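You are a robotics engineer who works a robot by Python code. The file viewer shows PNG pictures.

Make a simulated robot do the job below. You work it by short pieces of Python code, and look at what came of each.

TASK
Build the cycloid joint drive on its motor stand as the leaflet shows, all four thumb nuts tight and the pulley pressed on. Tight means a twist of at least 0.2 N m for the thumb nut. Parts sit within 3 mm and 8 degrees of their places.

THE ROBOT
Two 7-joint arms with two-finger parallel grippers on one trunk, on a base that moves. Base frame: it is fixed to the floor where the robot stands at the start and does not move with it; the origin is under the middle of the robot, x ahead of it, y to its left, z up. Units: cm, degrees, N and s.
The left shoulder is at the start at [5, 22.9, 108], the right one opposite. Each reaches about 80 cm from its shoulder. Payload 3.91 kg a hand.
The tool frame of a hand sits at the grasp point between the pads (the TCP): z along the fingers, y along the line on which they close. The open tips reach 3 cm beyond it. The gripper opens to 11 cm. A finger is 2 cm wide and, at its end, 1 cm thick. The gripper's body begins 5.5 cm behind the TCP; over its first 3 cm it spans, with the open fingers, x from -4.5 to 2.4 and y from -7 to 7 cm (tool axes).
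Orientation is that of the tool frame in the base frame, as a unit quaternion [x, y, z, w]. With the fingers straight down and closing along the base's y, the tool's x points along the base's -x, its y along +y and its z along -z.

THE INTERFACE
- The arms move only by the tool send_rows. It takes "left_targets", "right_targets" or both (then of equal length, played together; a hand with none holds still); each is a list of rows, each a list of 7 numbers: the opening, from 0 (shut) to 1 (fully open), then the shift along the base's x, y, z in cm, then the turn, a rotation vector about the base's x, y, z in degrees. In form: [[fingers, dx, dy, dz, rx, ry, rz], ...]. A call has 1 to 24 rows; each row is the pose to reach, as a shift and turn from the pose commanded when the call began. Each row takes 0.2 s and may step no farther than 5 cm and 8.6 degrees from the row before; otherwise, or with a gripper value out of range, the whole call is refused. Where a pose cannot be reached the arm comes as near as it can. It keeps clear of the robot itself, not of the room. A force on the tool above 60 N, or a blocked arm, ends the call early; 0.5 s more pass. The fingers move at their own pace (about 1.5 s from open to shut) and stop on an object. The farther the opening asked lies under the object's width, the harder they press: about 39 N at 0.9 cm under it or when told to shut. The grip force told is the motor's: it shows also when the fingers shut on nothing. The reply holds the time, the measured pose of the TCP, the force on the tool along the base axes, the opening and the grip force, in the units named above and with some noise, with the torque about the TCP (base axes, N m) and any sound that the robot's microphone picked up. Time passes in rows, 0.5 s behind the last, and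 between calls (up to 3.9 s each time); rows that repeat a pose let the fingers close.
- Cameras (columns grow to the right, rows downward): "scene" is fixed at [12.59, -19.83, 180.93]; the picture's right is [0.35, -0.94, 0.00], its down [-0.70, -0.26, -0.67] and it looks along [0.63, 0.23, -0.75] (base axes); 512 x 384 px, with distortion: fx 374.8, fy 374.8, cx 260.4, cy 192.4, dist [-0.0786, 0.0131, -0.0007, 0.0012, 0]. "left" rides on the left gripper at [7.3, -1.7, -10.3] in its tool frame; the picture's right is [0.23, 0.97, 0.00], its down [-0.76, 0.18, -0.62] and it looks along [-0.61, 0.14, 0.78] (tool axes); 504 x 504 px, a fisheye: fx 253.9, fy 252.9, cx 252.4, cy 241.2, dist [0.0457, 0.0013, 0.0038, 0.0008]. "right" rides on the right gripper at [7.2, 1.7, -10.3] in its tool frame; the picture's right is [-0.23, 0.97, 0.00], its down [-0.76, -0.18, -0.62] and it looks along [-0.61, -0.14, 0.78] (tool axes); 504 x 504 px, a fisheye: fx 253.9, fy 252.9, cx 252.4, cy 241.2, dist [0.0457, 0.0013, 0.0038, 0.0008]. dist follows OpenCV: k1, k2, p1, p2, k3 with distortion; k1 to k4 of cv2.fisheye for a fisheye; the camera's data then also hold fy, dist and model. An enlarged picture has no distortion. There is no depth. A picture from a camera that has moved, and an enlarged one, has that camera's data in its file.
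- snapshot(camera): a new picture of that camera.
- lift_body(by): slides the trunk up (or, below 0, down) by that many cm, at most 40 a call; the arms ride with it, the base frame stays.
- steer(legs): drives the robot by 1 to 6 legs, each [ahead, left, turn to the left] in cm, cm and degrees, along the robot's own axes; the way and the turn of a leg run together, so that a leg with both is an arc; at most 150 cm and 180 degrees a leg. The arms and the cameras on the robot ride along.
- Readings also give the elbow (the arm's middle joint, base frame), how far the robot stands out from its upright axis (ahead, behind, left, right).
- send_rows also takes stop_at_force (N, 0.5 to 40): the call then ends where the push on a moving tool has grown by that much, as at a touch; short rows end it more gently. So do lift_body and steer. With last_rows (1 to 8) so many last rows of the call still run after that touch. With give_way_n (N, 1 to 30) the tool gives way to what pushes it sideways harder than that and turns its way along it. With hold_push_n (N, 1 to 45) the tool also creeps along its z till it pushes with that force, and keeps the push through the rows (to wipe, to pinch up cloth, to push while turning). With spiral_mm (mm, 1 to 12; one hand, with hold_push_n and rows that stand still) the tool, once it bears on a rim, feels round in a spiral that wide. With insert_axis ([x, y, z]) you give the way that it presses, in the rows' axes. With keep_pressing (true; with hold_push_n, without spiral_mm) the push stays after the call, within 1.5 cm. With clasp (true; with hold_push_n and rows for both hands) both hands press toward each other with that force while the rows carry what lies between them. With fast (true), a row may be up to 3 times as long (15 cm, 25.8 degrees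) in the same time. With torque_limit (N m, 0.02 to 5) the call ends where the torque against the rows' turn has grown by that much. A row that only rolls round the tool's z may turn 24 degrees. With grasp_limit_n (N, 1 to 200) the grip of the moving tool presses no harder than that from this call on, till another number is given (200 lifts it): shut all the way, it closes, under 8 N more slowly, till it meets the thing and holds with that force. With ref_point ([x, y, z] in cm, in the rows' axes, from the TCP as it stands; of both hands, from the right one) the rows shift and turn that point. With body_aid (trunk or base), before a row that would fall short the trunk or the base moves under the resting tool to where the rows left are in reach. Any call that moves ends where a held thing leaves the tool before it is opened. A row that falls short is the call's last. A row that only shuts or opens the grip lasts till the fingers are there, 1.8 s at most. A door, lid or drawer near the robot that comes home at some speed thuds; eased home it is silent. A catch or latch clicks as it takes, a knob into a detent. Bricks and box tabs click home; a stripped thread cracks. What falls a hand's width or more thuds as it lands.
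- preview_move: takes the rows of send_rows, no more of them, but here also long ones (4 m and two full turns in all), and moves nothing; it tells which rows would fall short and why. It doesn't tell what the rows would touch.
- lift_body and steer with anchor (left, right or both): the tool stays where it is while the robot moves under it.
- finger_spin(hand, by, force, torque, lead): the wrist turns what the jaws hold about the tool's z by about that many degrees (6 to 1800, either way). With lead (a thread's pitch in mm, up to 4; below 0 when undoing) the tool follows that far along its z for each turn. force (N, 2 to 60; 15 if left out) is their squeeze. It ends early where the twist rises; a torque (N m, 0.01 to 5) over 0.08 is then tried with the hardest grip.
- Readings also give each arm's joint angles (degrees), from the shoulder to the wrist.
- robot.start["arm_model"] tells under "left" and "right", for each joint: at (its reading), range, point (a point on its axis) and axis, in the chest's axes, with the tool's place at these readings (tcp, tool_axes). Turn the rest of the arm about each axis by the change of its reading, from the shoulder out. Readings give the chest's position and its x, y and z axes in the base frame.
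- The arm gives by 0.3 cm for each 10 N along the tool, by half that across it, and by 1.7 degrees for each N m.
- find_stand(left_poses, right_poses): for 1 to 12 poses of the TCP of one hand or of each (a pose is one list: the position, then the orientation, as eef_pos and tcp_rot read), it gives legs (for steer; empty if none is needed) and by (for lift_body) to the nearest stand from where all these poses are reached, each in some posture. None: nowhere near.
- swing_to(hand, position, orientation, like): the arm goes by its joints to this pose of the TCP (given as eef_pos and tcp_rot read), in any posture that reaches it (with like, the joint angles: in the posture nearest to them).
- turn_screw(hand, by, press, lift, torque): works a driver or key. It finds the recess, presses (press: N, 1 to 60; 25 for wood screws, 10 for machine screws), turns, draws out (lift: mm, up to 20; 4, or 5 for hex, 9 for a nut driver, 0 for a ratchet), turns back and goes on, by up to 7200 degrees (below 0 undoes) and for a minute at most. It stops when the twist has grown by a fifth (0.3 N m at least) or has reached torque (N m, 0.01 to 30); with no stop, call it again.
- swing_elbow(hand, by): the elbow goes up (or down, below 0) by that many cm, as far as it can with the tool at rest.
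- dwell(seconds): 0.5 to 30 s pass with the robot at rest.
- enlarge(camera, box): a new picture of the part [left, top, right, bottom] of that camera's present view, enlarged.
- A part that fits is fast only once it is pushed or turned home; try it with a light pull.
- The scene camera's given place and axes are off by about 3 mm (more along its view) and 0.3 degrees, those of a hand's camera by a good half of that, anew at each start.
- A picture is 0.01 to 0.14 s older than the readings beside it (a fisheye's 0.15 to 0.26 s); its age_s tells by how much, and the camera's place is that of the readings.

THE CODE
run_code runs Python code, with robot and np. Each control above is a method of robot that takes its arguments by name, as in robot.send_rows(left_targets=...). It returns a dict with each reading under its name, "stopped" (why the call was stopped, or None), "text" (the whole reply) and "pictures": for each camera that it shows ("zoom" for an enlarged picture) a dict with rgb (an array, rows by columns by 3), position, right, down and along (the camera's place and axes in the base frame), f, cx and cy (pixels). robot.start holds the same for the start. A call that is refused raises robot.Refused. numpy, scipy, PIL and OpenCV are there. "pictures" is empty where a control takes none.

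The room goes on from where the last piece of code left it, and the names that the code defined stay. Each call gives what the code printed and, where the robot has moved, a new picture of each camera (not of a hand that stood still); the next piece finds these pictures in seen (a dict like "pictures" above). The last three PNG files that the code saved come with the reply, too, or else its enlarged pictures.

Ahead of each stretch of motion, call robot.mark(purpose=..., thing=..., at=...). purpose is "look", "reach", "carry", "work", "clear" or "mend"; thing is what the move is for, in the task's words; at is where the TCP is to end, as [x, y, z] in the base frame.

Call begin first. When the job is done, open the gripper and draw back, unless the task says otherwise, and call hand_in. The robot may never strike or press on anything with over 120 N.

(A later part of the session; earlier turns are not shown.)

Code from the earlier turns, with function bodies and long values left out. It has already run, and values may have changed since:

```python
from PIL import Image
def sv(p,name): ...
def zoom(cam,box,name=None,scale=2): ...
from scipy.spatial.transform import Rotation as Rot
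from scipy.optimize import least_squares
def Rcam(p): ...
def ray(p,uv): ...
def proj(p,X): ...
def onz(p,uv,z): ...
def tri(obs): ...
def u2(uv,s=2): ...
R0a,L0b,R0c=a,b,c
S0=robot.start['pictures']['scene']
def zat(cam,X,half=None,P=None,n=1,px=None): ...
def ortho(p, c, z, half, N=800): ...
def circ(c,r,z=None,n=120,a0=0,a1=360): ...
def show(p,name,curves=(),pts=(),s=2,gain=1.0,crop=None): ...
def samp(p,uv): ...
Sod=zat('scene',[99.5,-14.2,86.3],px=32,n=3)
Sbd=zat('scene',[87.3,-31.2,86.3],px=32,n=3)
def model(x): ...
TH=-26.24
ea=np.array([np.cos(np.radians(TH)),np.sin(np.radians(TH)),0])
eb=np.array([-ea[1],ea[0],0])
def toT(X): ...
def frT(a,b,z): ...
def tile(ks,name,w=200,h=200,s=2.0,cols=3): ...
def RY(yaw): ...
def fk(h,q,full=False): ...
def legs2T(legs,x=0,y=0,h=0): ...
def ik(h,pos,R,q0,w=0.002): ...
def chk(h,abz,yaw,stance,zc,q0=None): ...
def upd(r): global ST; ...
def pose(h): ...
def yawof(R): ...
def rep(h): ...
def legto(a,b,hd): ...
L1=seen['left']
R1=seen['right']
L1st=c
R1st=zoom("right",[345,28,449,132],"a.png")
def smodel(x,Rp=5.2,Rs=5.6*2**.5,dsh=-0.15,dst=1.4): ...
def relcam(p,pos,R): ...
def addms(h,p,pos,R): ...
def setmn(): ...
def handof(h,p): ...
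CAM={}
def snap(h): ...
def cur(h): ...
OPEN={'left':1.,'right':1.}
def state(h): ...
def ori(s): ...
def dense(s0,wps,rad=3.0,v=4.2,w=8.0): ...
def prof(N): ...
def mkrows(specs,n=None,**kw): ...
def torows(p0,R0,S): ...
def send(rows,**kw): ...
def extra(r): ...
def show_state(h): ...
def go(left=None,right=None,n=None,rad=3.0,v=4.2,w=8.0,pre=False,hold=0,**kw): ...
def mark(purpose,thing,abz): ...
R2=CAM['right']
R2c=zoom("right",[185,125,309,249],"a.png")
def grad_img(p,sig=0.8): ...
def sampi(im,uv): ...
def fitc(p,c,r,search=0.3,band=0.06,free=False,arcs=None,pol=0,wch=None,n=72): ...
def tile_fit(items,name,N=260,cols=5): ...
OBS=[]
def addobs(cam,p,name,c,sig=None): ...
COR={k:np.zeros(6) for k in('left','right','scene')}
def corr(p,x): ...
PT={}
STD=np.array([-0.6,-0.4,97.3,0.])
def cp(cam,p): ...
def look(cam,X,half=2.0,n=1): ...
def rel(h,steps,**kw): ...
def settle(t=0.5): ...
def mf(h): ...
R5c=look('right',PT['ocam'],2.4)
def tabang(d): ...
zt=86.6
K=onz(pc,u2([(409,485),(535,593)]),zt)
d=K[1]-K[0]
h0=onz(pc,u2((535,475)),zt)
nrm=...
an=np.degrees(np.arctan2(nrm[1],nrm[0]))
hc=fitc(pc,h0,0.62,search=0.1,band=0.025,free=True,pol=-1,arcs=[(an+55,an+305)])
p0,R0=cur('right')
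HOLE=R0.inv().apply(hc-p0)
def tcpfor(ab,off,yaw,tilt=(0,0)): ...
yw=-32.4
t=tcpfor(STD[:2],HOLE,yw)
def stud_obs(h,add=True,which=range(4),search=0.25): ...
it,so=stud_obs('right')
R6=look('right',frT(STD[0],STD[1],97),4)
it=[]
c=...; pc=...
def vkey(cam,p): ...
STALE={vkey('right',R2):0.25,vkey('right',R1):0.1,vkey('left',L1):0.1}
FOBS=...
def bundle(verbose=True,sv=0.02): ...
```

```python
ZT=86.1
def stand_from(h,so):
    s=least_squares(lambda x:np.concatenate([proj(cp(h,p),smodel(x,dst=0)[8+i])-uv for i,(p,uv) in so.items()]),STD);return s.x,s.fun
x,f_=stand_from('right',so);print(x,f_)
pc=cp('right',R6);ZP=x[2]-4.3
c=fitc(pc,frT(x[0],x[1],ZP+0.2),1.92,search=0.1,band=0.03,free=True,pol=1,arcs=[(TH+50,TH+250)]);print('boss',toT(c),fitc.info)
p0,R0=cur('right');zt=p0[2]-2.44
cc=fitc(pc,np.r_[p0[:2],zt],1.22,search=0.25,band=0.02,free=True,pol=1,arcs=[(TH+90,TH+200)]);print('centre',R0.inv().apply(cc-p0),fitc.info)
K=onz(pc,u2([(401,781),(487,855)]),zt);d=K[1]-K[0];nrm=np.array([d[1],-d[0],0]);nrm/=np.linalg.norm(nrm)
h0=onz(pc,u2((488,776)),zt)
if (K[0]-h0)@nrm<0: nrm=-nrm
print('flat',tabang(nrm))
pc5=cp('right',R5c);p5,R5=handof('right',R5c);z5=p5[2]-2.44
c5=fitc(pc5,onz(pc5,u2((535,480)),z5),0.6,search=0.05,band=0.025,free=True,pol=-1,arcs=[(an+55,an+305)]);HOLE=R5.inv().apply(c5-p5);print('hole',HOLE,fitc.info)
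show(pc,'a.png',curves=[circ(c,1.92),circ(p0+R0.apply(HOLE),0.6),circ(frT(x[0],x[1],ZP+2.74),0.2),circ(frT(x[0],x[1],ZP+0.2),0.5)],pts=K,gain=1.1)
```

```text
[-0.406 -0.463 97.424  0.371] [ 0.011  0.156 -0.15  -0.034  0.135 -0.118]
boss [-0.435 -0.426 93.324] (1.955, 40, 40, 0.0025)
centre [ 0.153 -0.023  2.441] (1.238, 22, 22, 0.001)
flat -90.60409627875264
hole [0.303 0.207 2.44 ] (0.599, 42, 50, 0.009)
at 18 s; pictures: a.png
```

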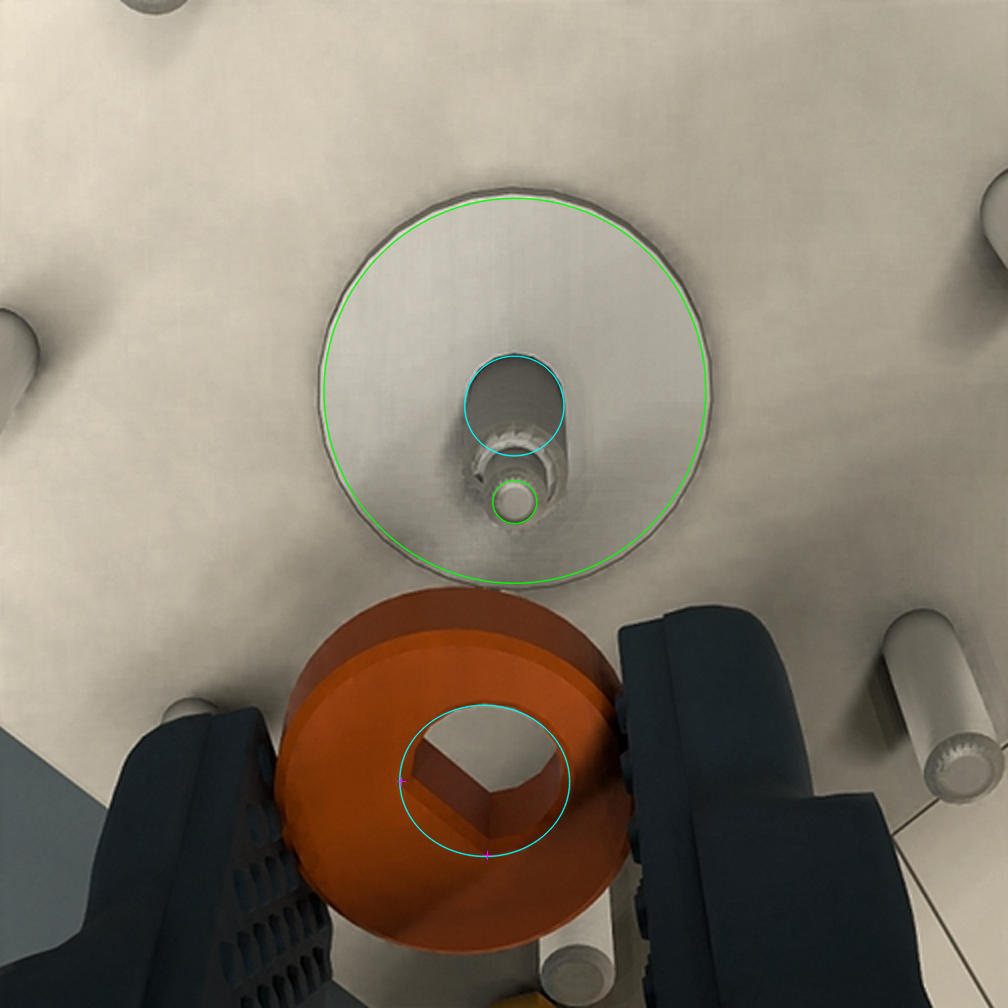

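```python
HOLE=np.array([0.32,0.22,2.44]);SH=np.array([-0.42,-0.45])
yw=-31.5;t=tcpfor(SH,HOLE,yw);print(t)
r=go(right=[(t[0],t[1],99.3,yw,0)],v=1.5)
settle();show_state('right')
it,so=stud_obs('right',search=0.15)
if len(so)>=2: print(stand_from('right',so))
p0,R0=cur('right');print('hole at',toT(p0+R0.apply(HOLE)))
R7=look('right',p0+R0.apply(HOLE),2.4);show(cp('right',R7),'a.png',curves=[circ(p0+R0.apply(HOLE),0.6),circ(frT(*SH,ZP+2.74),0.2),circ(frT(*SH,ZP+0.2),1.955)],gain=1.1)
```

```text
[-0.262 -0.805]
>> right joints allow a turn about the tool's z of: [220.0, -120.0]
right pos [-0.364 -0.681 99.263] yaw -32.00 tilt [-0.07 -0.37] w 2.42 gf 22.8 F [0.  0.1 0. ] M [-0.02, -0.03, 0.0] q [ 94.   8. -99. 104. -88.  81. -52.] el [  0. -30. 123.]
right pos [-0.352 -0.699 99.253] yaw -32.01 tilt [-0.09 -0.35] w 2.42 gf 22.8 F [ 0.  -0.3 -1. ] M [-0.01, 0.01, -0.02] q [ 94.   8. -99. 104. -88.  81. -52.] el [  0. -30. 123.]
stud 0 [-0.069  0.166  0.   ] (0.197, 72, 72, 0.0009) True
stud 1 [ 0.06  -0.101  0.   ] (0.203, 47, 72, 0.0074) False
stud 2 [-0.035  0.004  0.   ] (0.195, 63, 72, 0.0007) True
stud 3 [0.038 0.111 0.   ] (0.198, 72, 72, 0.0008) True
(array([-0.428, -0.368, 97.354, -0.221]), array([ 0.202, -0.341,  0.225,  0.322, -0.358,  0.015]))
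hole at [-0.491 -0.347 96.811]
at 20 s; pictures: scene, right, a.png
```

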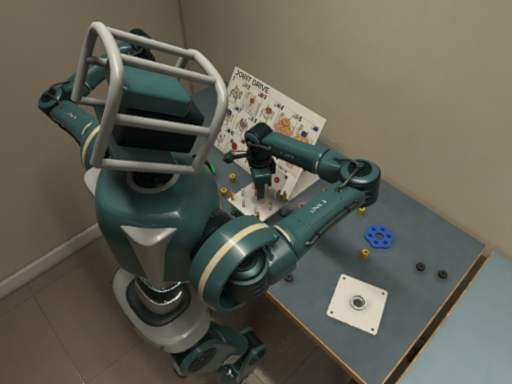

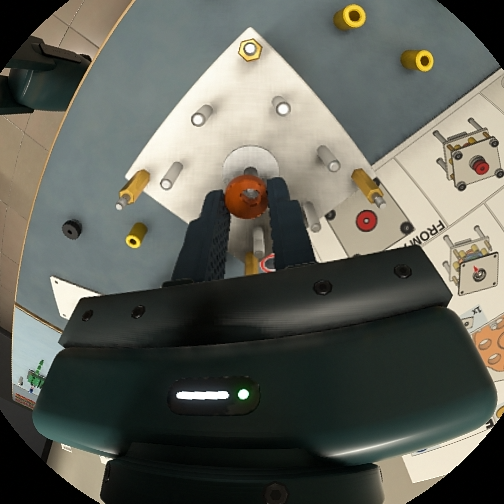

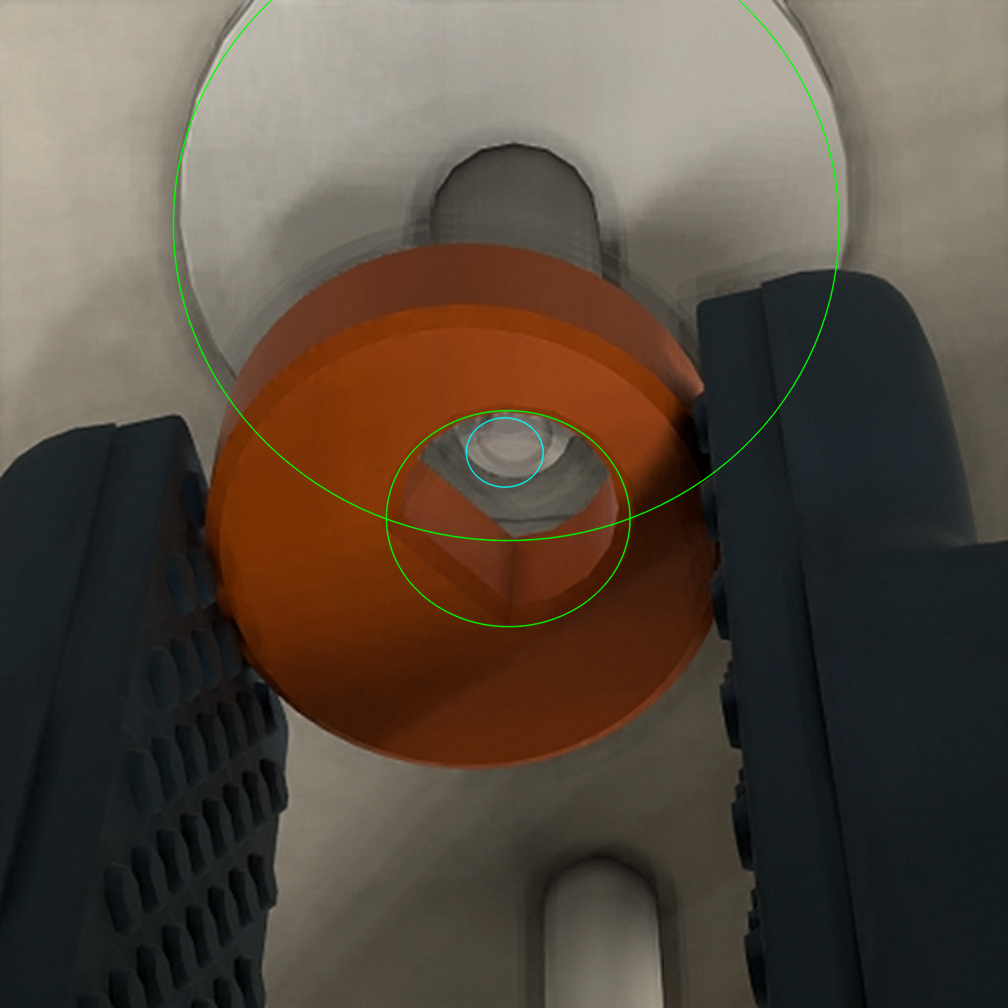

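```python
def insert(h,da,db,dz,dyaw=0,step=0.2,f=6,first=1,**kw):
    n=int(np.ceil(abs(dz)/step));o=OPEN[h]*11
    rows=[(o,da*min(1,(i+1)/first),db*min(1,(i+1)/first),dz*(i+1)/n,dyaw*min(1,(i+1)/first)) for i in range(n)]
    return rel(h,rows,stop_at_force=f,**kw)
mark("carry","orange cam",(t[0],t[1],96.4))
r=insert('right',0.06,-0.02,-2.95,step=0.2,f=6)
```

```text
dt 3.3 
right pos [-0.267 -0.784 96.387] yaw -31.97 tilt [-0.12 -0.38] w 2.42 gf 22.4 F [ 2.3 -1.1  3.1] M [0.0, 0.07, -0.02] q [  92.    7. -102.  103.  -91.   78.  -52.] el [  1. -30. 122.]
at 23 s; pictures: scene, right
```

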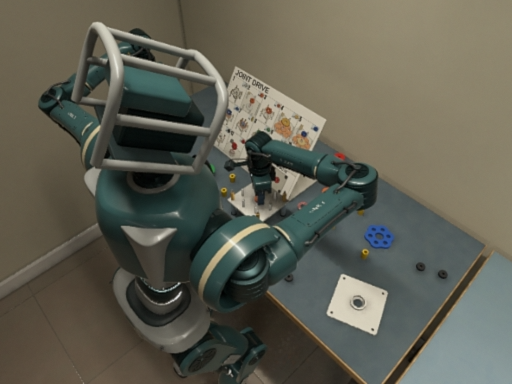

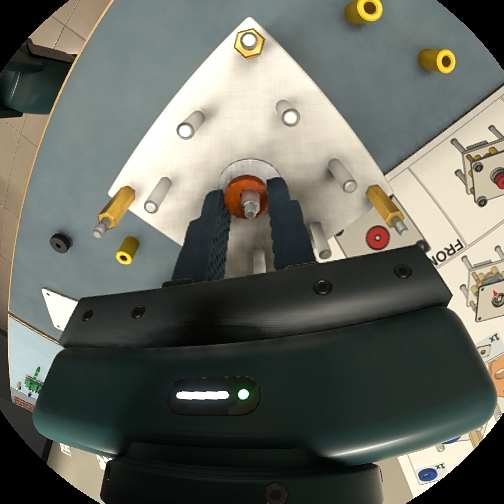

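```python
p0,R0=cur('right')
R8=look('right',p0+R0.apply(HOLE),2.6);show(cp('right',R8),'a.png',gain=1.1)
p=zat('scene',p0+[0,0,12],px=48,P=cp('scene',S0));pc=cp('scene',p)
box=lambda z:p0+R0.apply([[2.4,7,z],[2.4,-7,z],[-4.5,-7,z],[-4.5,7,z],[2.4,7,z]])
show(pc,'b.png',curves=[circ(p0+[0,0,19],5),box(-8.5),circ(p0+[0,0,13.5],4),box(-5.5)],pts=[CAM['right']['position'],p0+[0,0,19]],gain=1.4)
Sc=cp('scene',S0)
print('BR',toT(onz(cp('left',L1st),u2((415,928)),ZT+0.3)),toT(onz(Sc,(287,204),ZT)),'back',toT(onz(Sc,(324,175),ZT)))
zz=zoom('scene',[294,96,358,144]);show(zz,'c.png');ZZ=zz
```

```text
BR [ 9.333 -3.492 86.4  ] [ 9.389 -3.879 86.1  ] back [28.659 -3.544 86.1  ]
at 23 s; pictures: a.png, b.png, c.png
```

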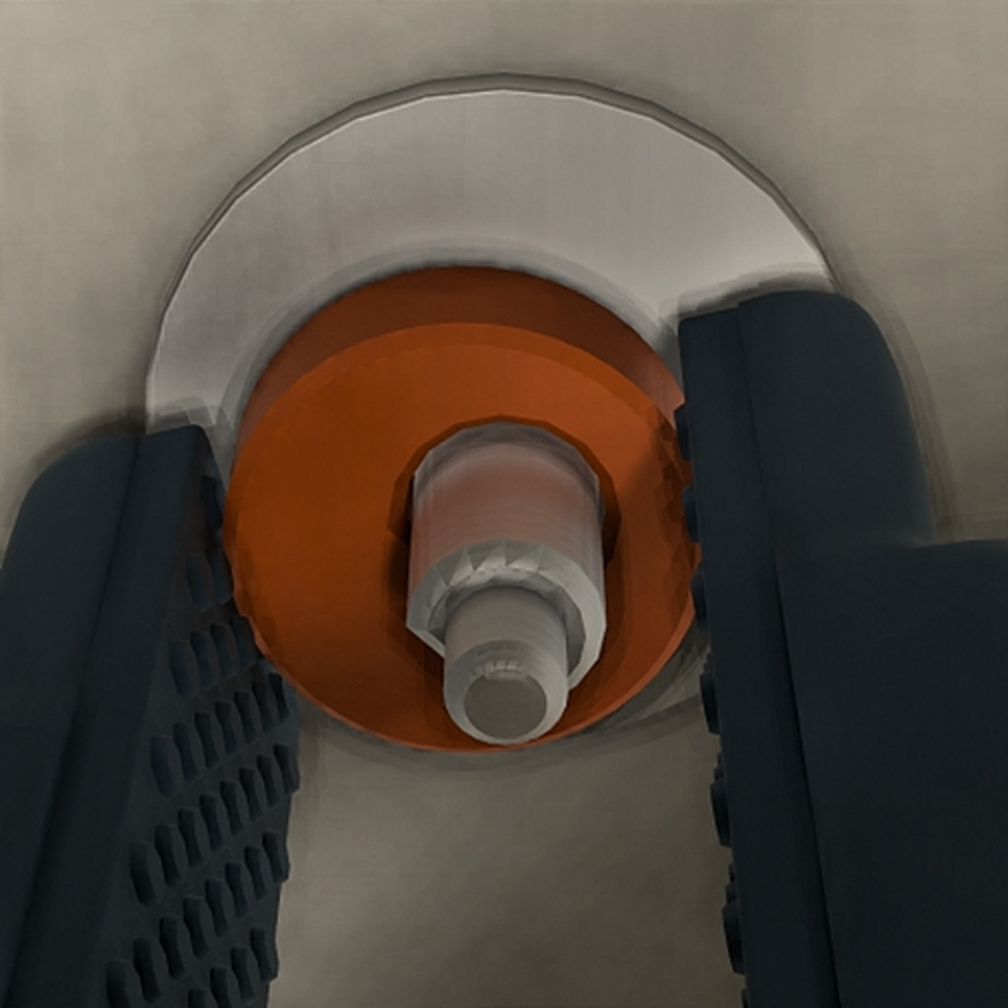

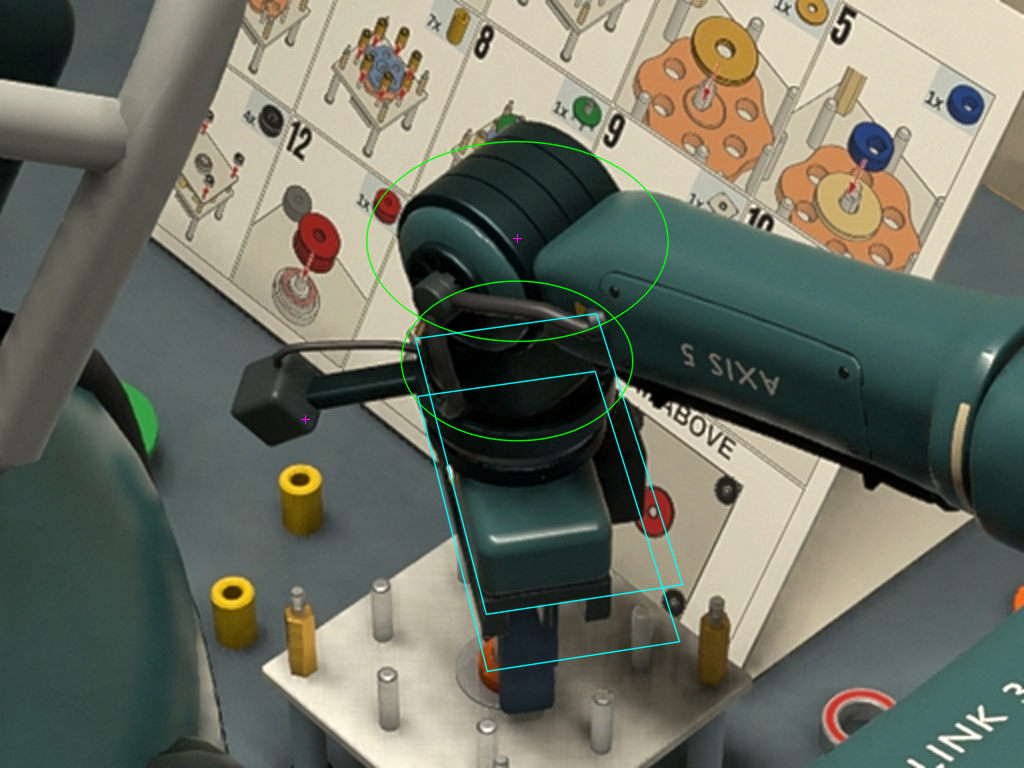

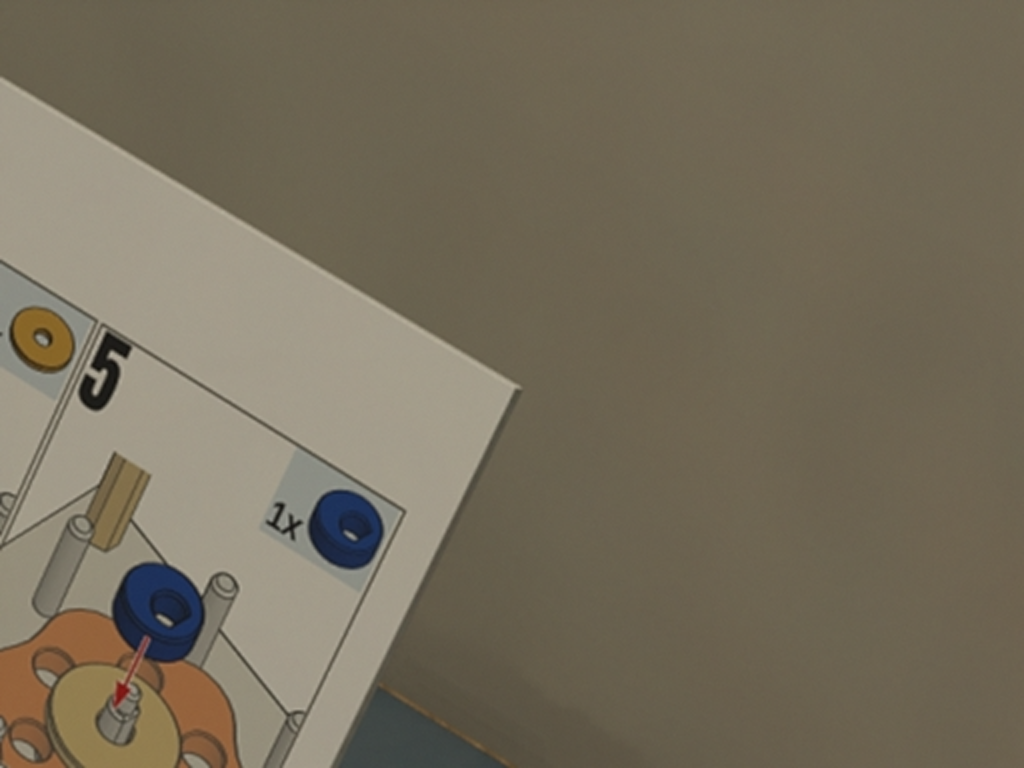

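```python
for uv in ((182,20),(189,85)):
    d=ray(Sc,uv);o=toT(Sc['position']);dd=np.array([d@ea,d@eb,d[2]]);print('corner',o+dd*(110-o[1])/dd[1])
for z in (111,112,113): print('TR',toT(onz(cp('scene',ZZ),u2((520,388)),z)))
def handpts(w,h):
    P=[];sy=1 if h=='right' else -1
    for z in np.arange(-5.5,3.1,1.4):
        th=1.0 if z>0.8 else 2.0
        for x in(-1,1):
            for s_ in(-1,1): P+= [(x,s_*w/2,z),(x,s_*(w/2+th),z)]
    yb=max(6.3,w/2+1.6)
    for z in(-5.5,-8,-11):
        for y in np.linspace(-yb,yb,9): P+=[(2.4,y,z),(-2.4,y,z)]
        for y in(-3,0,3): P.append((-4.5,y,z))
    for z in np.arange(-12,-24,-2.2):
        for a_ in np.radians(np.arange(0,360,30)): P.append((4.6*np.cos(a_),4.6*np.sin(a_),z))
    for x in(6.4,10):
        for y in(0.2,3.7):
            for z in(-9.3,-13.3): P.append((x,sy*y,z))
    return np.array(P,float)
LA,LB,LC=np.array([9.4,-3.8,86.1]),np.array([10.5,40.3,86.1]),np.array([24.6,-4.0,112.4])
def dleaf(T):
    u=LB-LA;v=LC-LA;lu=np.linalg.norm(u);u=u/lu;v=v-(v@u)*u;lv=np.linalg.norm(v);v=v/lv;n=np.cross(u,v)
    d=T-LA;x=d@u;y=d@v;z=d@n
    return np.sqrt((x-np.clip(x,0,lu))**2+(y-np.clip(y,0,lv))**2+z**2)
AW=45.0
def clear(h,S):
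    m=[]
    for s in S:
        T=toT(frT(*s[:3])+ori(s).apply(handpts(s[4],h)))
        q=np.abs(T[:,:2]-STD[:2])-6.8;ds=np.sqrt((np.clip(q,0,None)**2).sum(1)+np.clip(T[:,2]-97.5,0,None)**2)
        m.append((dleaf(T).min(),ds.min(),AW-T[:,0].max()))
    return np.array(m)
def plan(h,wps,**kw):
    out,N=mkrows({h:wps},**kw);m=clear(h,out[h][2]);print('leaflet',np.round(m[:,0],1),'\nstand',np.round(m[:,1],1),'\nwall min',m[:,2].min());go(**{h:wps},pre=True,**kw)
def fitdisc(pc,c0,z,ang0,search=0.4):
    c=fitc(pc,np.r_[c0[:2],z],1.33,search=search,band=0.04,pol=-1,free=True);inf=fitc.info;H=[];it=[]
    for k in range(6):
        A=np.radians(TH+ang0+60*k);hk=fitc(pc,c+2.8*np.array([np.cos(A),np.sin(A),0]),0.66,search=0.25,band=0.04,pol=-1,free=True);H.append((k,hk,fitc.info))
    good=[(k,hk) for k,hk,i in H if i[1]>55 and i[3] is not None and i[3]<0.02]
    def f(x): return np.concatenate([x[:2]+x[3]*np.array([np.cos(np.radians(x[2]+60*k)),np.sin(np.radians(x[2]+60*k))])-toT(hk)[:2] for k,hk in good])
    s=least_squares(f,np.r_[toT(c)[:2],ang0,2.8],loss='soft_l1',f_scale=0.02)
    print('centre hole',toT(c),inf,'holes',s.x,len(good),np.abs(s.fun).max().round(3),[i[0] for _,_,i in H]);return s.x
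od=fitdisc(cp('scene',Sod),frT(23.3,-12.3,0),ZT+0.6,12.4)
bd=fitdisc(cp('scene',Sbd),frT(19.9,-33,0),ZT+0.6,14)
```

```text
corner [ 49.675 110.     99.634]
corner [ 48.151 110.     62.098]
TR [ 26.136  -2.545 111.   ]
TR [ 25.021  -3.301 112.   ]
TR [ 23.906  -4.056 113.   ]
centre hole [ 23.398 -12.467  86.7  ] (1.318, 72, 72, 0.0062) holes [ 23.405 -12.463  12.473   2.809] 6 0.006 [0.65, 0.647, 0.647, 0.65, 0.651, 0.649]
centre hole [ 20.2   -32.753  86.7  ] (1.331, 21, 72, 0.0161) holes [ 20.493 -32.651  13.982   2.808] 6 0.003 [0.652, 0.654, 0.656, 0.655, 0.657, 0.654]
at 23 s; pictures: none, as the robot has not moved
```

```python
AW=47.0
s0=state('right')[0]
W=[(s0[0],s0[1],102.5,-32,3.6),(9,-15,106,-130,3.6),(23.4,-14.5,106,-227.5,3.6)]
OPEN['right']=3.6/11
plan('right',W,rad=3)
OPEN['right']=0
```

```text
leaflet [10.7 11.9 12.4 11.9 11.3 10.7 10.4 10.2  9.9 10.  10.4 10.3  9.   8.3  8.2  8.   7.6  8.   8.8  7.3  6.   5.3  5.3  4.7  4.   4.1  4.5  4.8] 
stand [ 0.   0.   1.8  2.6  2.9  3.2  3.5  3.7  4.   4.5  5.1  5.7  6.4  6.9  7.5  8.1  8.7  9.1  9.8 10.8 11.9 13.1 14.4 15.7 16.5 17.  17.3 17.5] 
wall min 16.991553391205418
N 28 every row is in reach
at 23 s; pictures: scene
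```

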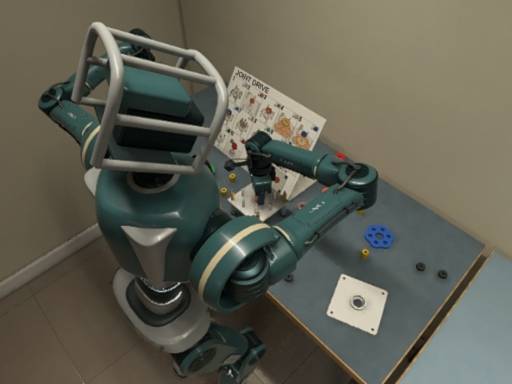

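```python
mark("clear","orange cam",(s0[0],s0[1],102.5))
r=rel('right',[(3.6,0,0,0)])
mark("reach","orange disc",W[-1])
r=go(right=W,rad=3)
settle();show_state('right')
R9=CAM['right'];show(R9,'a.png',gain=1.2)
```

```text
dt 0.6 
right pos [-0.412 -0.824 96.271] yaw -31.62 tilt [ 0.2  -0.09] w 3.58 gf 0.0 F [-0.3  0.9  0.6] M [0.05, -0.01, 0.0] q [  92.    7. -102.  103.  -91.   78.  -52.] el [  1. -30. 122.]
>> right joints allow a turn about the tool's z of: [160.0, -180.0]
>> right joints allow a turn about the tool's z of: [80.0, -260.0]
right pos [ 23.619 -14.44  105.956] yaw -227.82 tilt [0.1  0.06] w 3.58 gf 0.0 F [-0.  -0.8 -0.2] M [0.0, 0.0, 0.0] q [ 102.   13. -106.   56.  -73.   86.   90.] el [ -0. -33. 126.]
right pos [ 23.595 -14.413 105.962] yaw -227.69 tilt [0.09 0.01] w 3.58 gf 0.0 F [0.1 0.8 0.8] M [0.0, -0.02, -0.01] q [ 102.   13. -105.   57.  -73.   86.   90.] el [ -0. -33. 126.]
at 31 s; pictures: scene, right, a.png
```

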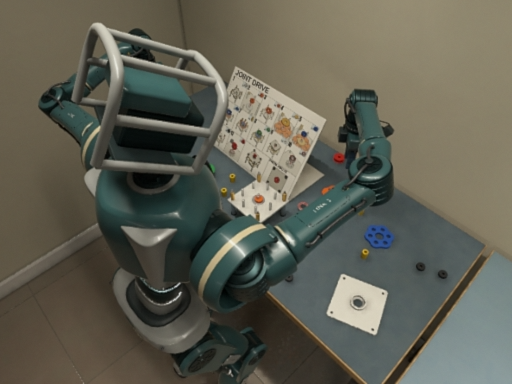

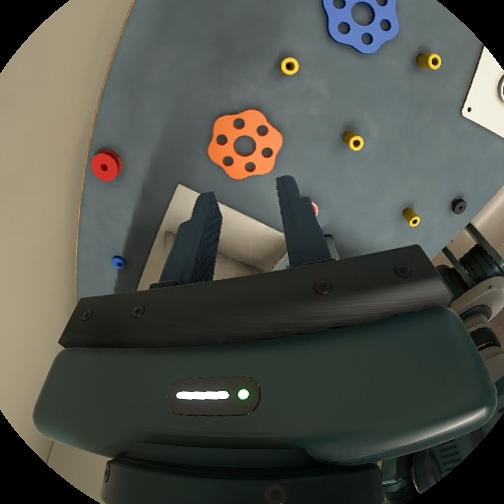

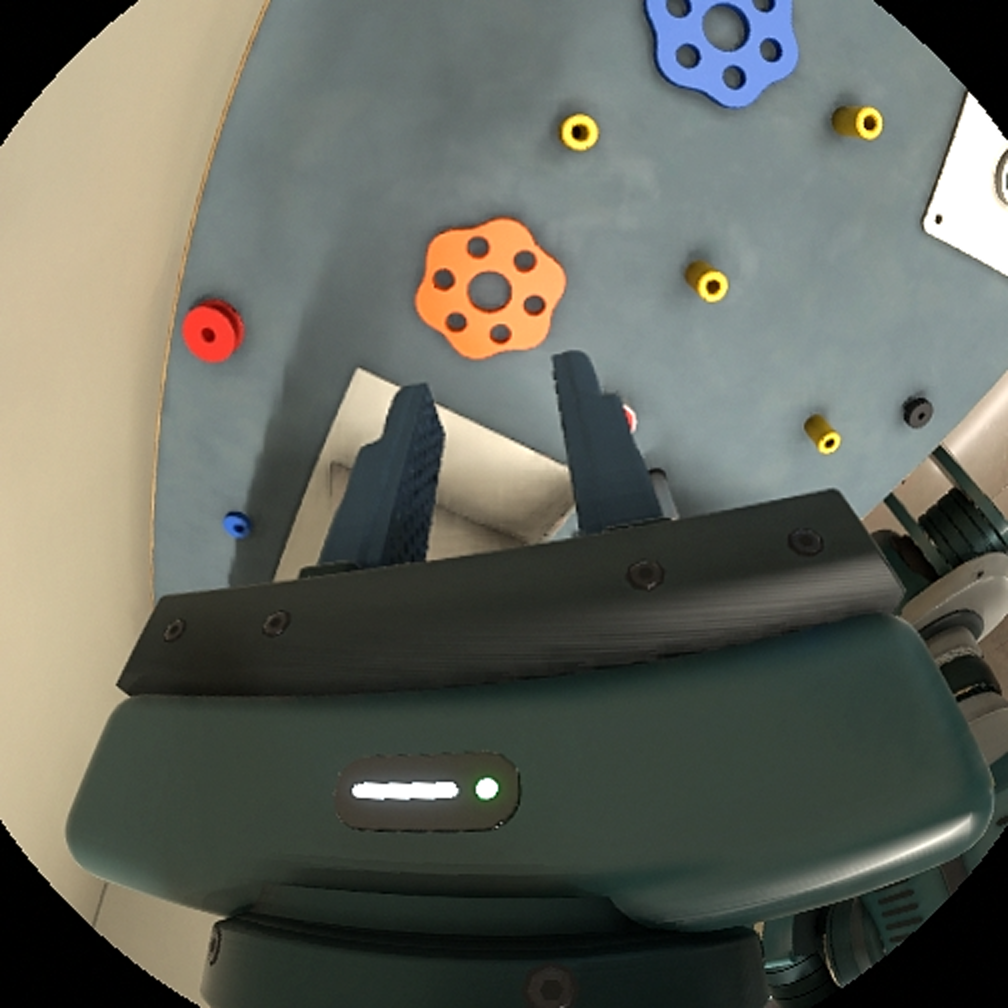

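```python
Pc=cp('right',R9)
X=onz(Pc,(117.5,262.5),ZT+0.7);print('bcam',toT(X))
R9b=look('right',X,2);pc=cp('right',R9b);show(pc,'a.png',gain=1.5)
R9w=zoom('right',[70,140,260,310],'b.png')
it=[]
for nm,uv,z,r_ in(('r5',(289.5,66),88.7,0.42),('r6',(356,143),88.7,0.42),('r7',(434,61),88.7,0.42),('r4',(414,220),88.7,0.42),('pulley',(104,167),87.7,0.42)):
    X=onz(Pc,uv,z);p=look('right',X,1.5);pc=cp('right',p);c=fitc(pc,X,r_,search=0.25,band=0.04,free=True,pol=-1);print(nm,toT(c),fitc.info);it.append((pc,c,r_*2.5));PT.setdefault(nm,c)
    if nm!='pulley': OBS.append(('right',{k:v for k,v in p.items() if k!='rgb'},nm,proj(pc,c),0.4))
    else: R9p=p
tile_fit(it,'c.png',N=260)
R9o=look('right',frT(23.4,-12.46,86.7),4.6);od=fitdisc(cp('right',R9o),frT(23.4,-12.46,0),ZT+0.6,12.4)
R9bd=look('right',frT(20.5,-32.6,86.7),4.6);bd=fitdisc(cp('right',R9bd),frT(20.5,-32.65,0),ZT+0.6,14,search=0.2)
```

```text
bcam [33.84  15.267 86.8  ]
r5 [ 23.786 -22.951  88.7  ] (0.42, 72, 72, 0.0013)
r6 [ 12.826 -20.042  88.7  ] (0.421, 72, 72, 0.0017)
r7 [ 11.095 -33.52   88.7  ] (0.423, 72, 72, 0.0103)
r4 [ -2.913 -16.591  88.7  ] (0.416, 72, 72, 0.0039)
pulley [38.639 -2.486 87.7  ] (0.444, 43, 72, 0.0095)
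centre hole [ 23.294 -12.547  86.7  ] (1.326, 70, 72, 0.0029) holes [ 23.295 -12.547  11.947   2.8  ] 6 0.001 [0.655, 0.655, 0.656, 0.656, 0.654, 0.653]
centre hole [ 20.222 -32.671  86.7  ] (1.348, 57, 72, 0.006) holes [ 20.219 -32.676  13.439   2.804] 4 0.005 [0.671, 0.676, 0.671, 0.668, 0.666, 0.718]
at 31 s; pictures: a.png, b.png, c.png
```

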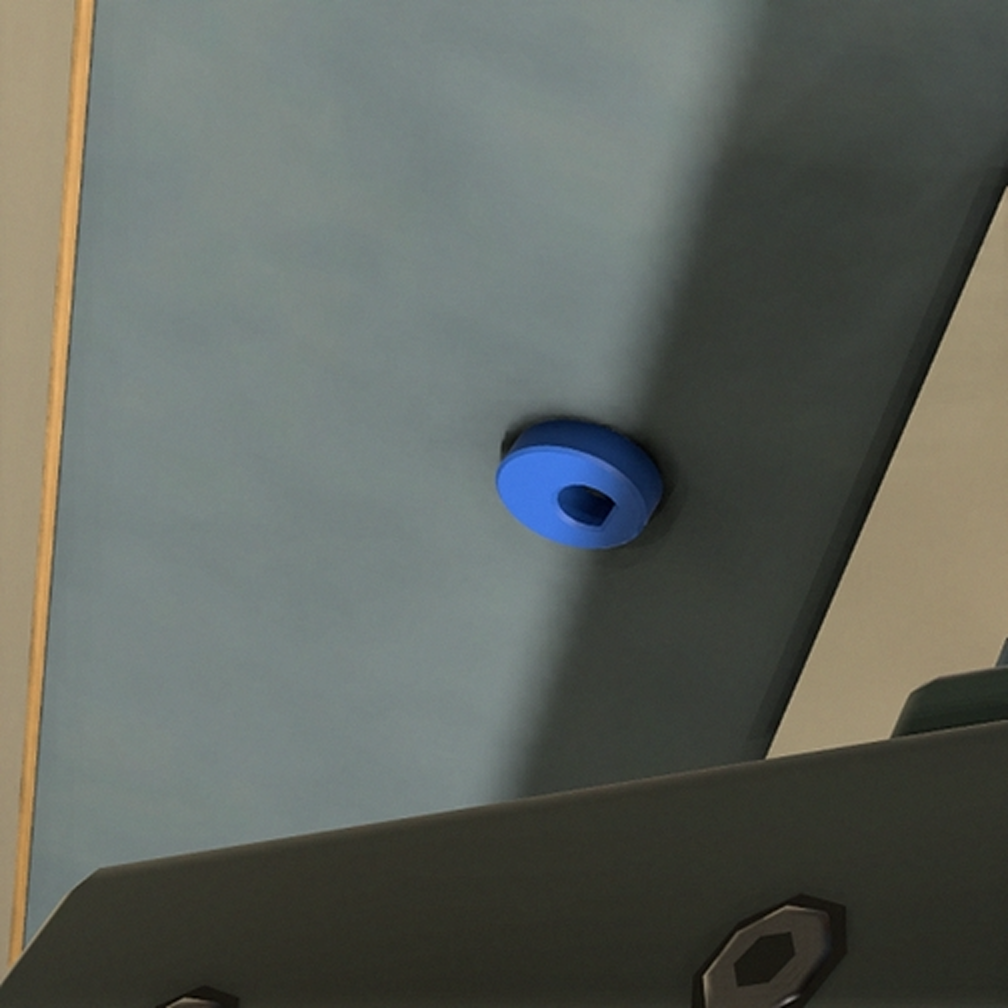

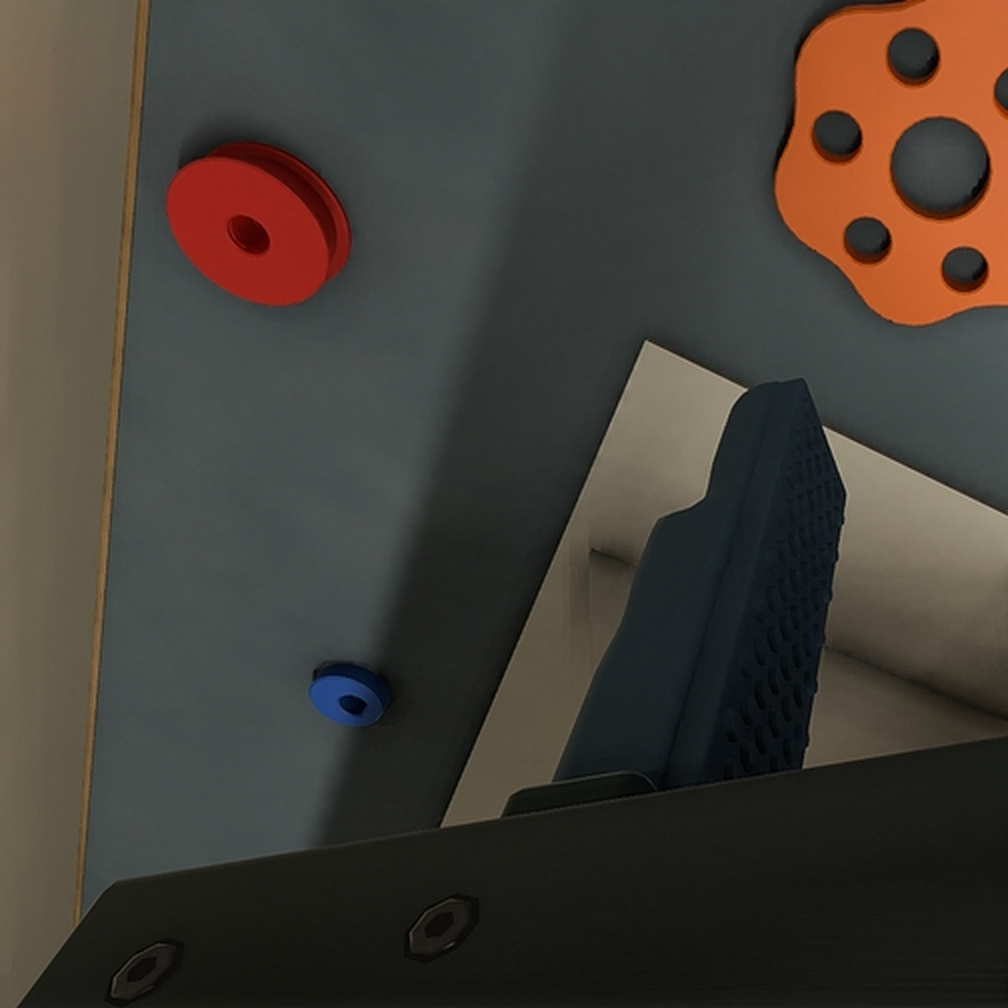

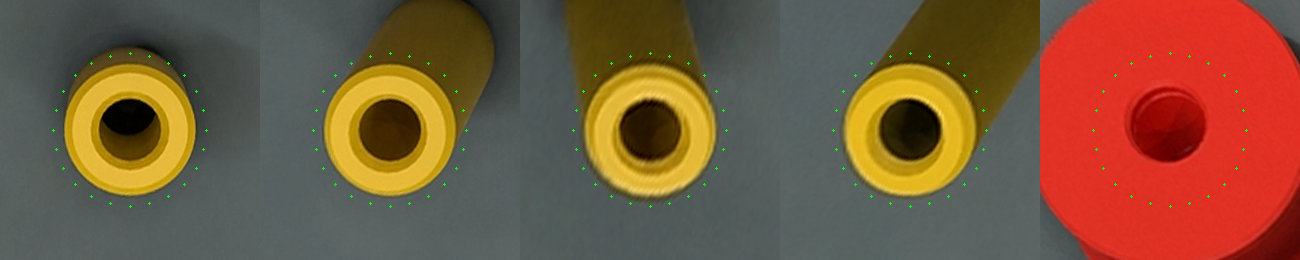

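```python
PT['bcam']=frT(33.84,15.27,86.8)
yw=od[2]+30-270;t=tcpfor(od[:2],[0.45,0,0],yw);print(t,yw)
W=[(t[0],t[1]-1.2,93.5,yw,10.5),(t[0],t[1],91.5,yw,10.5),(t[0],t[1],89.45,yw,10.5)]
plan('right',W,rad=1,v=3)
mark("reach","orange disc",W[-1])
r=go(right=W,rad=1,v=3)
settle();show_state('right');print(mf('right'))
R10=look('right',frT(*od[:2],86.7),5.6);x=fitdisc(cp('right',R10),frT(*od[:2],0),86.7,od[2],search=0.3)
show(cp('right',R10),'a.png',curves=[circ(frT(x[0],x[1],86.7),1.33)])
```

```text
[ 22.994 -12.212] -228.05311956846742
leaflet [4.6 4.7 4.3 4.3 4.3 4.2 3.6 3.6] 
stand [17.1 16.4 15.3 13.9 12.8 12.2 11.9 11.9] 
wall min 16.873946617028754
N 8 every row is in reach
>> right joints allow a turn about the tool's z of: [80.0, -260.0]
right pos [ 23.002 -12.219  89.636] yaw -228.11 tilt [0.17 0.08] w 10.52 gf 0.1 F [0.4 0.3 0.5] M [0.02, -0.01, -0.02] q [  86.    7. -110.   50.  -80.   72.   91.] el [  1. -30. 118.]
right pos [ 22.989 -12.212  89.67 ] yaw -228.08 tilt [0.14 0.03] w 10.52 gf 0.0 F [-0.6 -0.4 -0.7] M [0.01, 0.0, 0.01] q [  86.    7. -110.   50.  -80.   72.   91.] el [  1. -30. 118.]
[ 0.04 -0.04 -0.26]
centre hole [ 23.208 -12.564  86.7  ] (1.331, 71, 72, 0.0043) holes [ 23.209 -12.562  12.061   2.809] 6 0.003 [0.657, 0.656, 0.655, 0.656, 0.656, 0.655]
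at 33 s; pictures: scene, right, a.png
```

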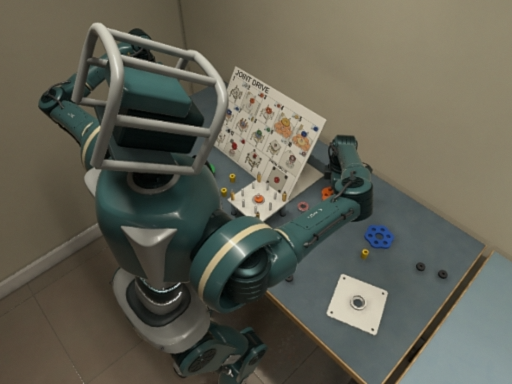

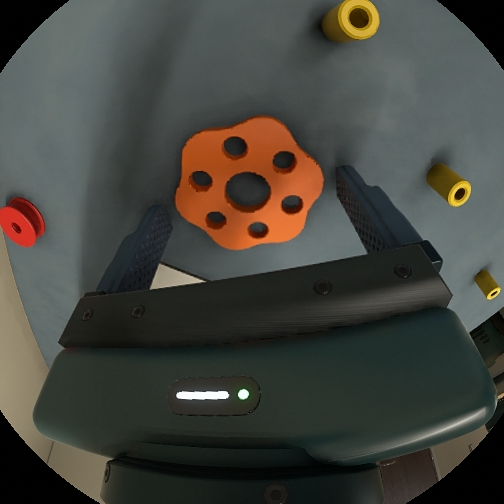

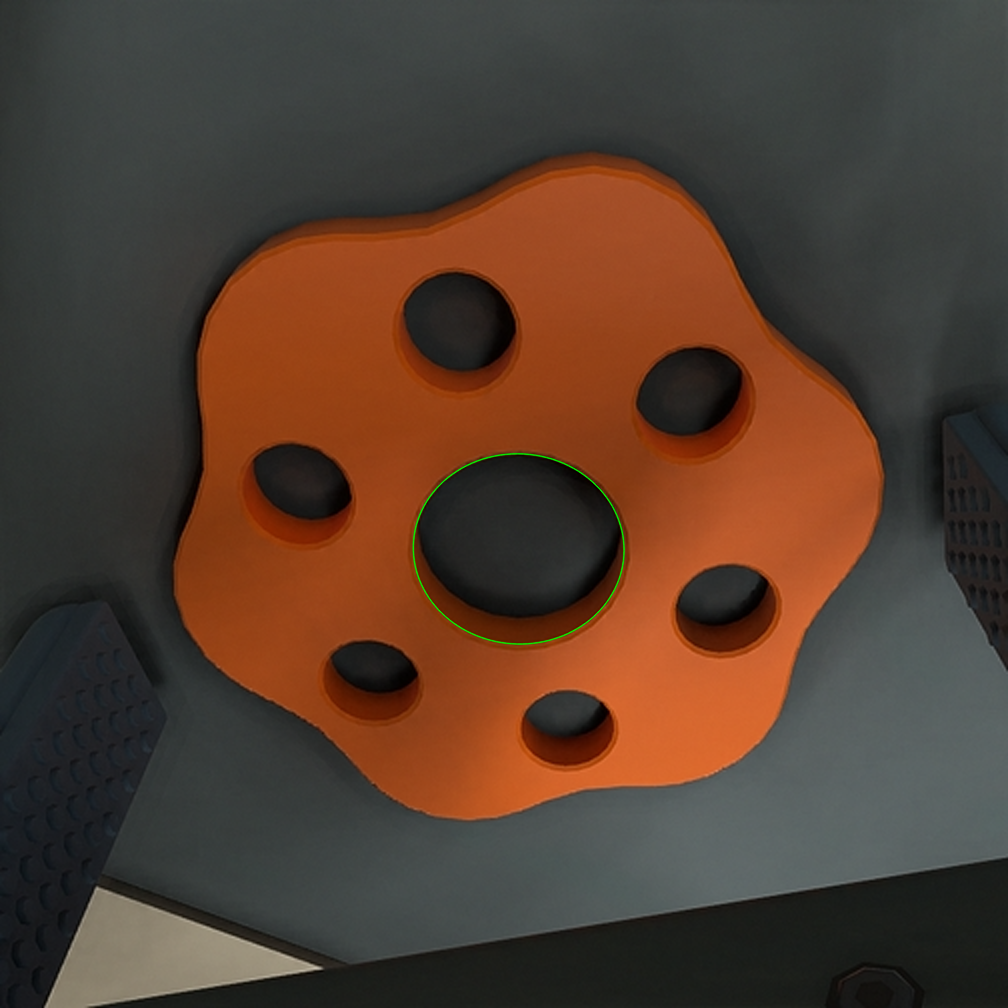

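```python
r=rel('right',[(10.2,-0.03,-0.03,-0.25),(9.9,-0.05,-0.05,-0.42),(0,-0.05,-0.05,-0.42)],grasp_limit_n=30)
settle();show_state('right');print(mf('right'))
def disc3d(pc,x0,z0):
    """fit a,b,z,ang (and tilt) of a disc from its 7 hole rims"""
    uv=[];M=[]
    for k in range(7):
        m=np.array([0,0,0.]) if k==6 else 2.8*np.array([np.cos(np.radians(60*k)),np.sin(np.radians(60*k)),0])
        X=frT(x0[0],x0[1],z0)+Rot.from_euler('z',TH+x0[2],degrees=True).apply(m)
        c=fitc(pc,X,1.33 if k==6 else 0.655,search=0.3,band=0.035,free=True,pol=-1);i=fitc.info
        if i[1]>50 and i[3] is not None and i[3]<0.012 and abs(i[0]-(1.33 if k==6 else 0.655))<0.035: uv.append(proj(pc,c));M.append(m)
    M=np.array(M);uv=np.array(uv)
    def mod(x): return frT(*x[:3])+(Rot.from_rotvec(x[4]*ea+x[5]*eb,degrees=True)*Rot.from_euler('z',TH+x[3],degrees=True)).apply(M)
    s=least_squares(lambda x:np.r_[(proj(pc,mod(x))-uv).ravel(),x[4:]*0.1],[x0[0],x0[1],z0,x0[2],0,0]);print('disc',s.x,len(M),'res',s.fun.std().round(3));return s.x
R11=look('right',frT(*od[:2],86.7),5.6);x=disc3d(cp('right',R11),[23.2,-12.58,12.06],86.74)
p0,R0=cur('right');DC=R0.inv().apply(frT(*x[:3])-p0);DA=x[3]-state('right')[0][3];print(DC,DA)
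show(cp('right',R11),'a.png',curves=[circ(frT(*x[:3]),1.33)])
```

```text
dt 1.3 
right pos [ 23.039 -12.262  89.162] yaw -228.17 tilt [0.13 0.09] w 8.9 gf 26.2 F [-0.5 -0.1  0.5] M [-0.03, 0.0, -0.01] q [  85.    7. -110.   50.  -80.   71.   91.] el [  1. -30. 117.]
right pos [ 23.045 -12.27   89.162] yaw -228.18 tilt [0.13 0.08] w 8.9 gf 26.1 F [ 1.2 -0.3  0.4] M [-0.03, -0.02, -0.01] q [  85.    7. -110.   50.  -80.   71.   91.] el [  1. -30. 117.]
[-0.25  0.07 -0.03]
disc [ 23.324 -12.57   86.743  11.926   0.023  -0.082] 7 res 0.024
[ 0.416 -0.006  2.418] 240.10818659779758
at 35 s; pictures: scene, right, a.png
```

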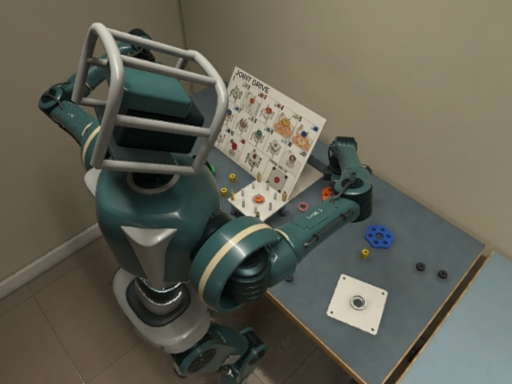

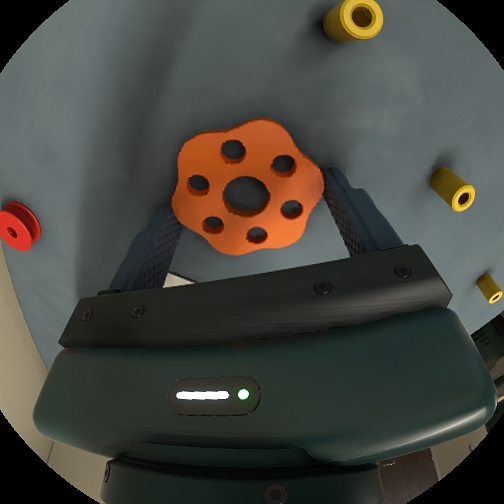

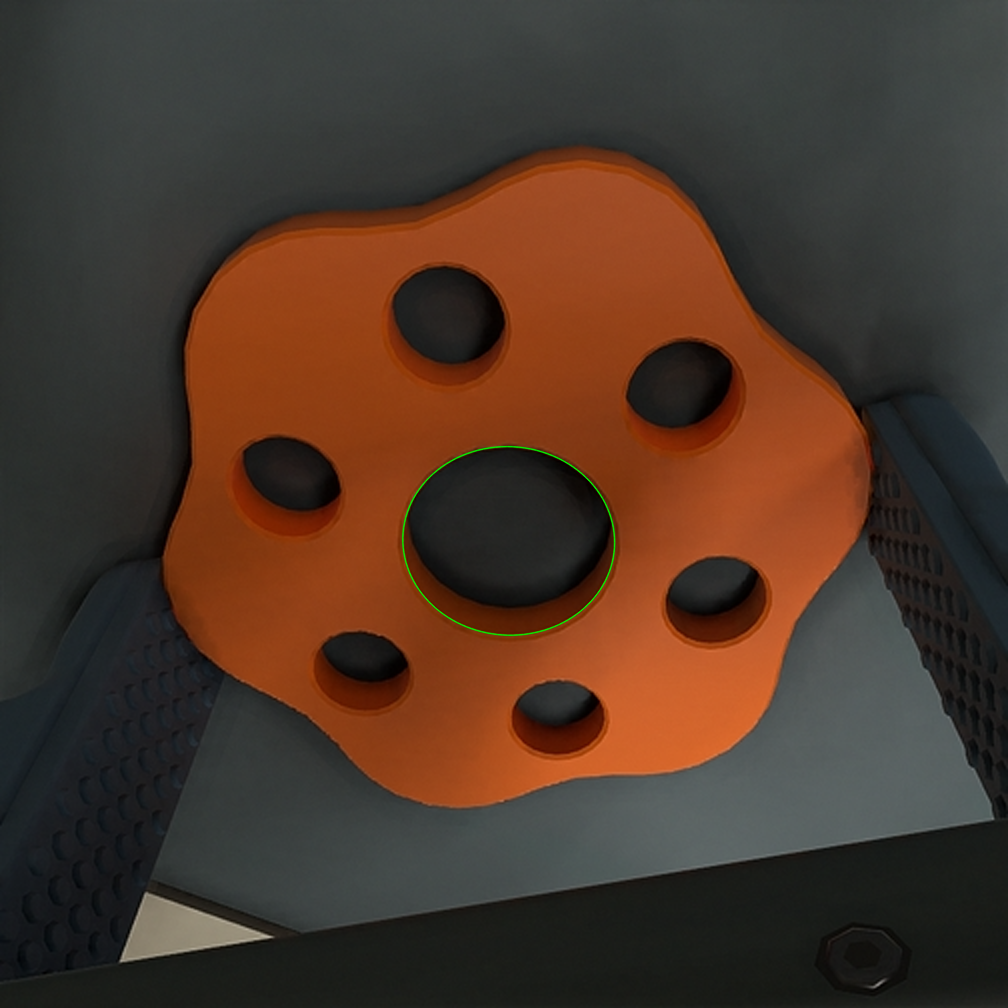

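```python
yw=-90;t=tcpfor([-0.42,-0.72],DC,yw)
OPEN['right']=8.9/11
W=[(22.8,-13.8,95,-226,8.9),(9,-15,103,-150,8.9),(t[0],t[1],102,yw,8.9)]
out,N=mkrows({'right':W},rad=3);m=clear('right',out['right'][2]);print(np.round(m.T,1))
OPEN['right']=0
W=[w[:4]+(0,) for w in W]
go(right=W,rad=3,pre=True)
if m[:,0].min()>2.5:
    mark("carry","orange disc",(t[0],t[1],96.4))
    r=go(right=W,rad=3);settle();show_state('right')
    it,so=stud_obs('right',search=0.3);tile_fit(it,'b.png',cols=4,N=200)
    if len(so)>=2: print(stand_from('right',so))
    p0,R0=cur('right');X=p0+R0.apply(DC);R12=look('right',X,5.6);x=disc3d(cp('right',R12),[*toT(X)[:2],state('right')[0][3]+DA],X[2]);print(R0.inv().apply(frT(*x[:3])-p0))
    show(cp('right',R12),'a.png')
```

```text
[[ 4.   4.4  4.4  3.3  3.4  3.8  3.9  4.2  5.4  6.8  7.9  7.7  8.   7.6  8.6  8.8  8.2  8.5  9.4 10.  10.3]
 [12.1 12.2 12.1 11.9 11.2 10.3  9.6  7.8  5.8  4.2  3.5  3.   2.6  2.3  2.2  2.1  2.   1.8  1.7  1.6  1.6]
 [17.4 17.4 17.7 18.3 19.  19.9 21.  22.2 23.3 24.5 25.8 27.3 29.  30.7 32.6 34.7 37.  38.6 39.8 40.6 41. ]]
N 21 every row is in reach
>> right joints allow a turn about the tool's z of: [170.0, -170.0]
right pos [ -0.424  -1.247 101.897] yaw -89.66 tilt [0.08 0.18] w 8.9 gf 26.3 F [ 0.1  0.7 -1.1] M [-0.01, 0.0, 0.02] q [ 100.    9. -100.  105.  -82.   79.    5.] el [  0. -31. 126.]
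right pos [ -0.407  -1.24  101.868] yaw -89.75 tilt [0.07 0.19] w 8.9 gf 26.5 F [0.1 0.  0.1] M [-0.06, 0.01, -0.02] q [ 100.    9. -100.  105.  -82.   79.    5.] el [  0. -31. 126.]
stud 0 [0.048 0.04  0.   ] (0.199, 72, 72, 0.0011) True
stud 1 [-0.053 -0.045  0.   ] (0.193, 32, 72, 0.0088) False
stud 2 [ 0.095 -0.07   0.   ] (0.198, 72, 72, 0.001) True
stud 3 [0.135 0.017 0.   ] (0.198, 72, 72, 0.0007) True
(array([-0.339, -0.457, 97.38 , -0.109]), array([-0.157, -0.339,  0.268, -0.076, -0.114,  0.403]))
disc [ -0.424  -0.821  99.451 150.357   0.      0.   ] 1 res 0.0
[ 0.416 -0.007  2.417]
at 40 s; pictures: scene, right, b.png, a.png
```

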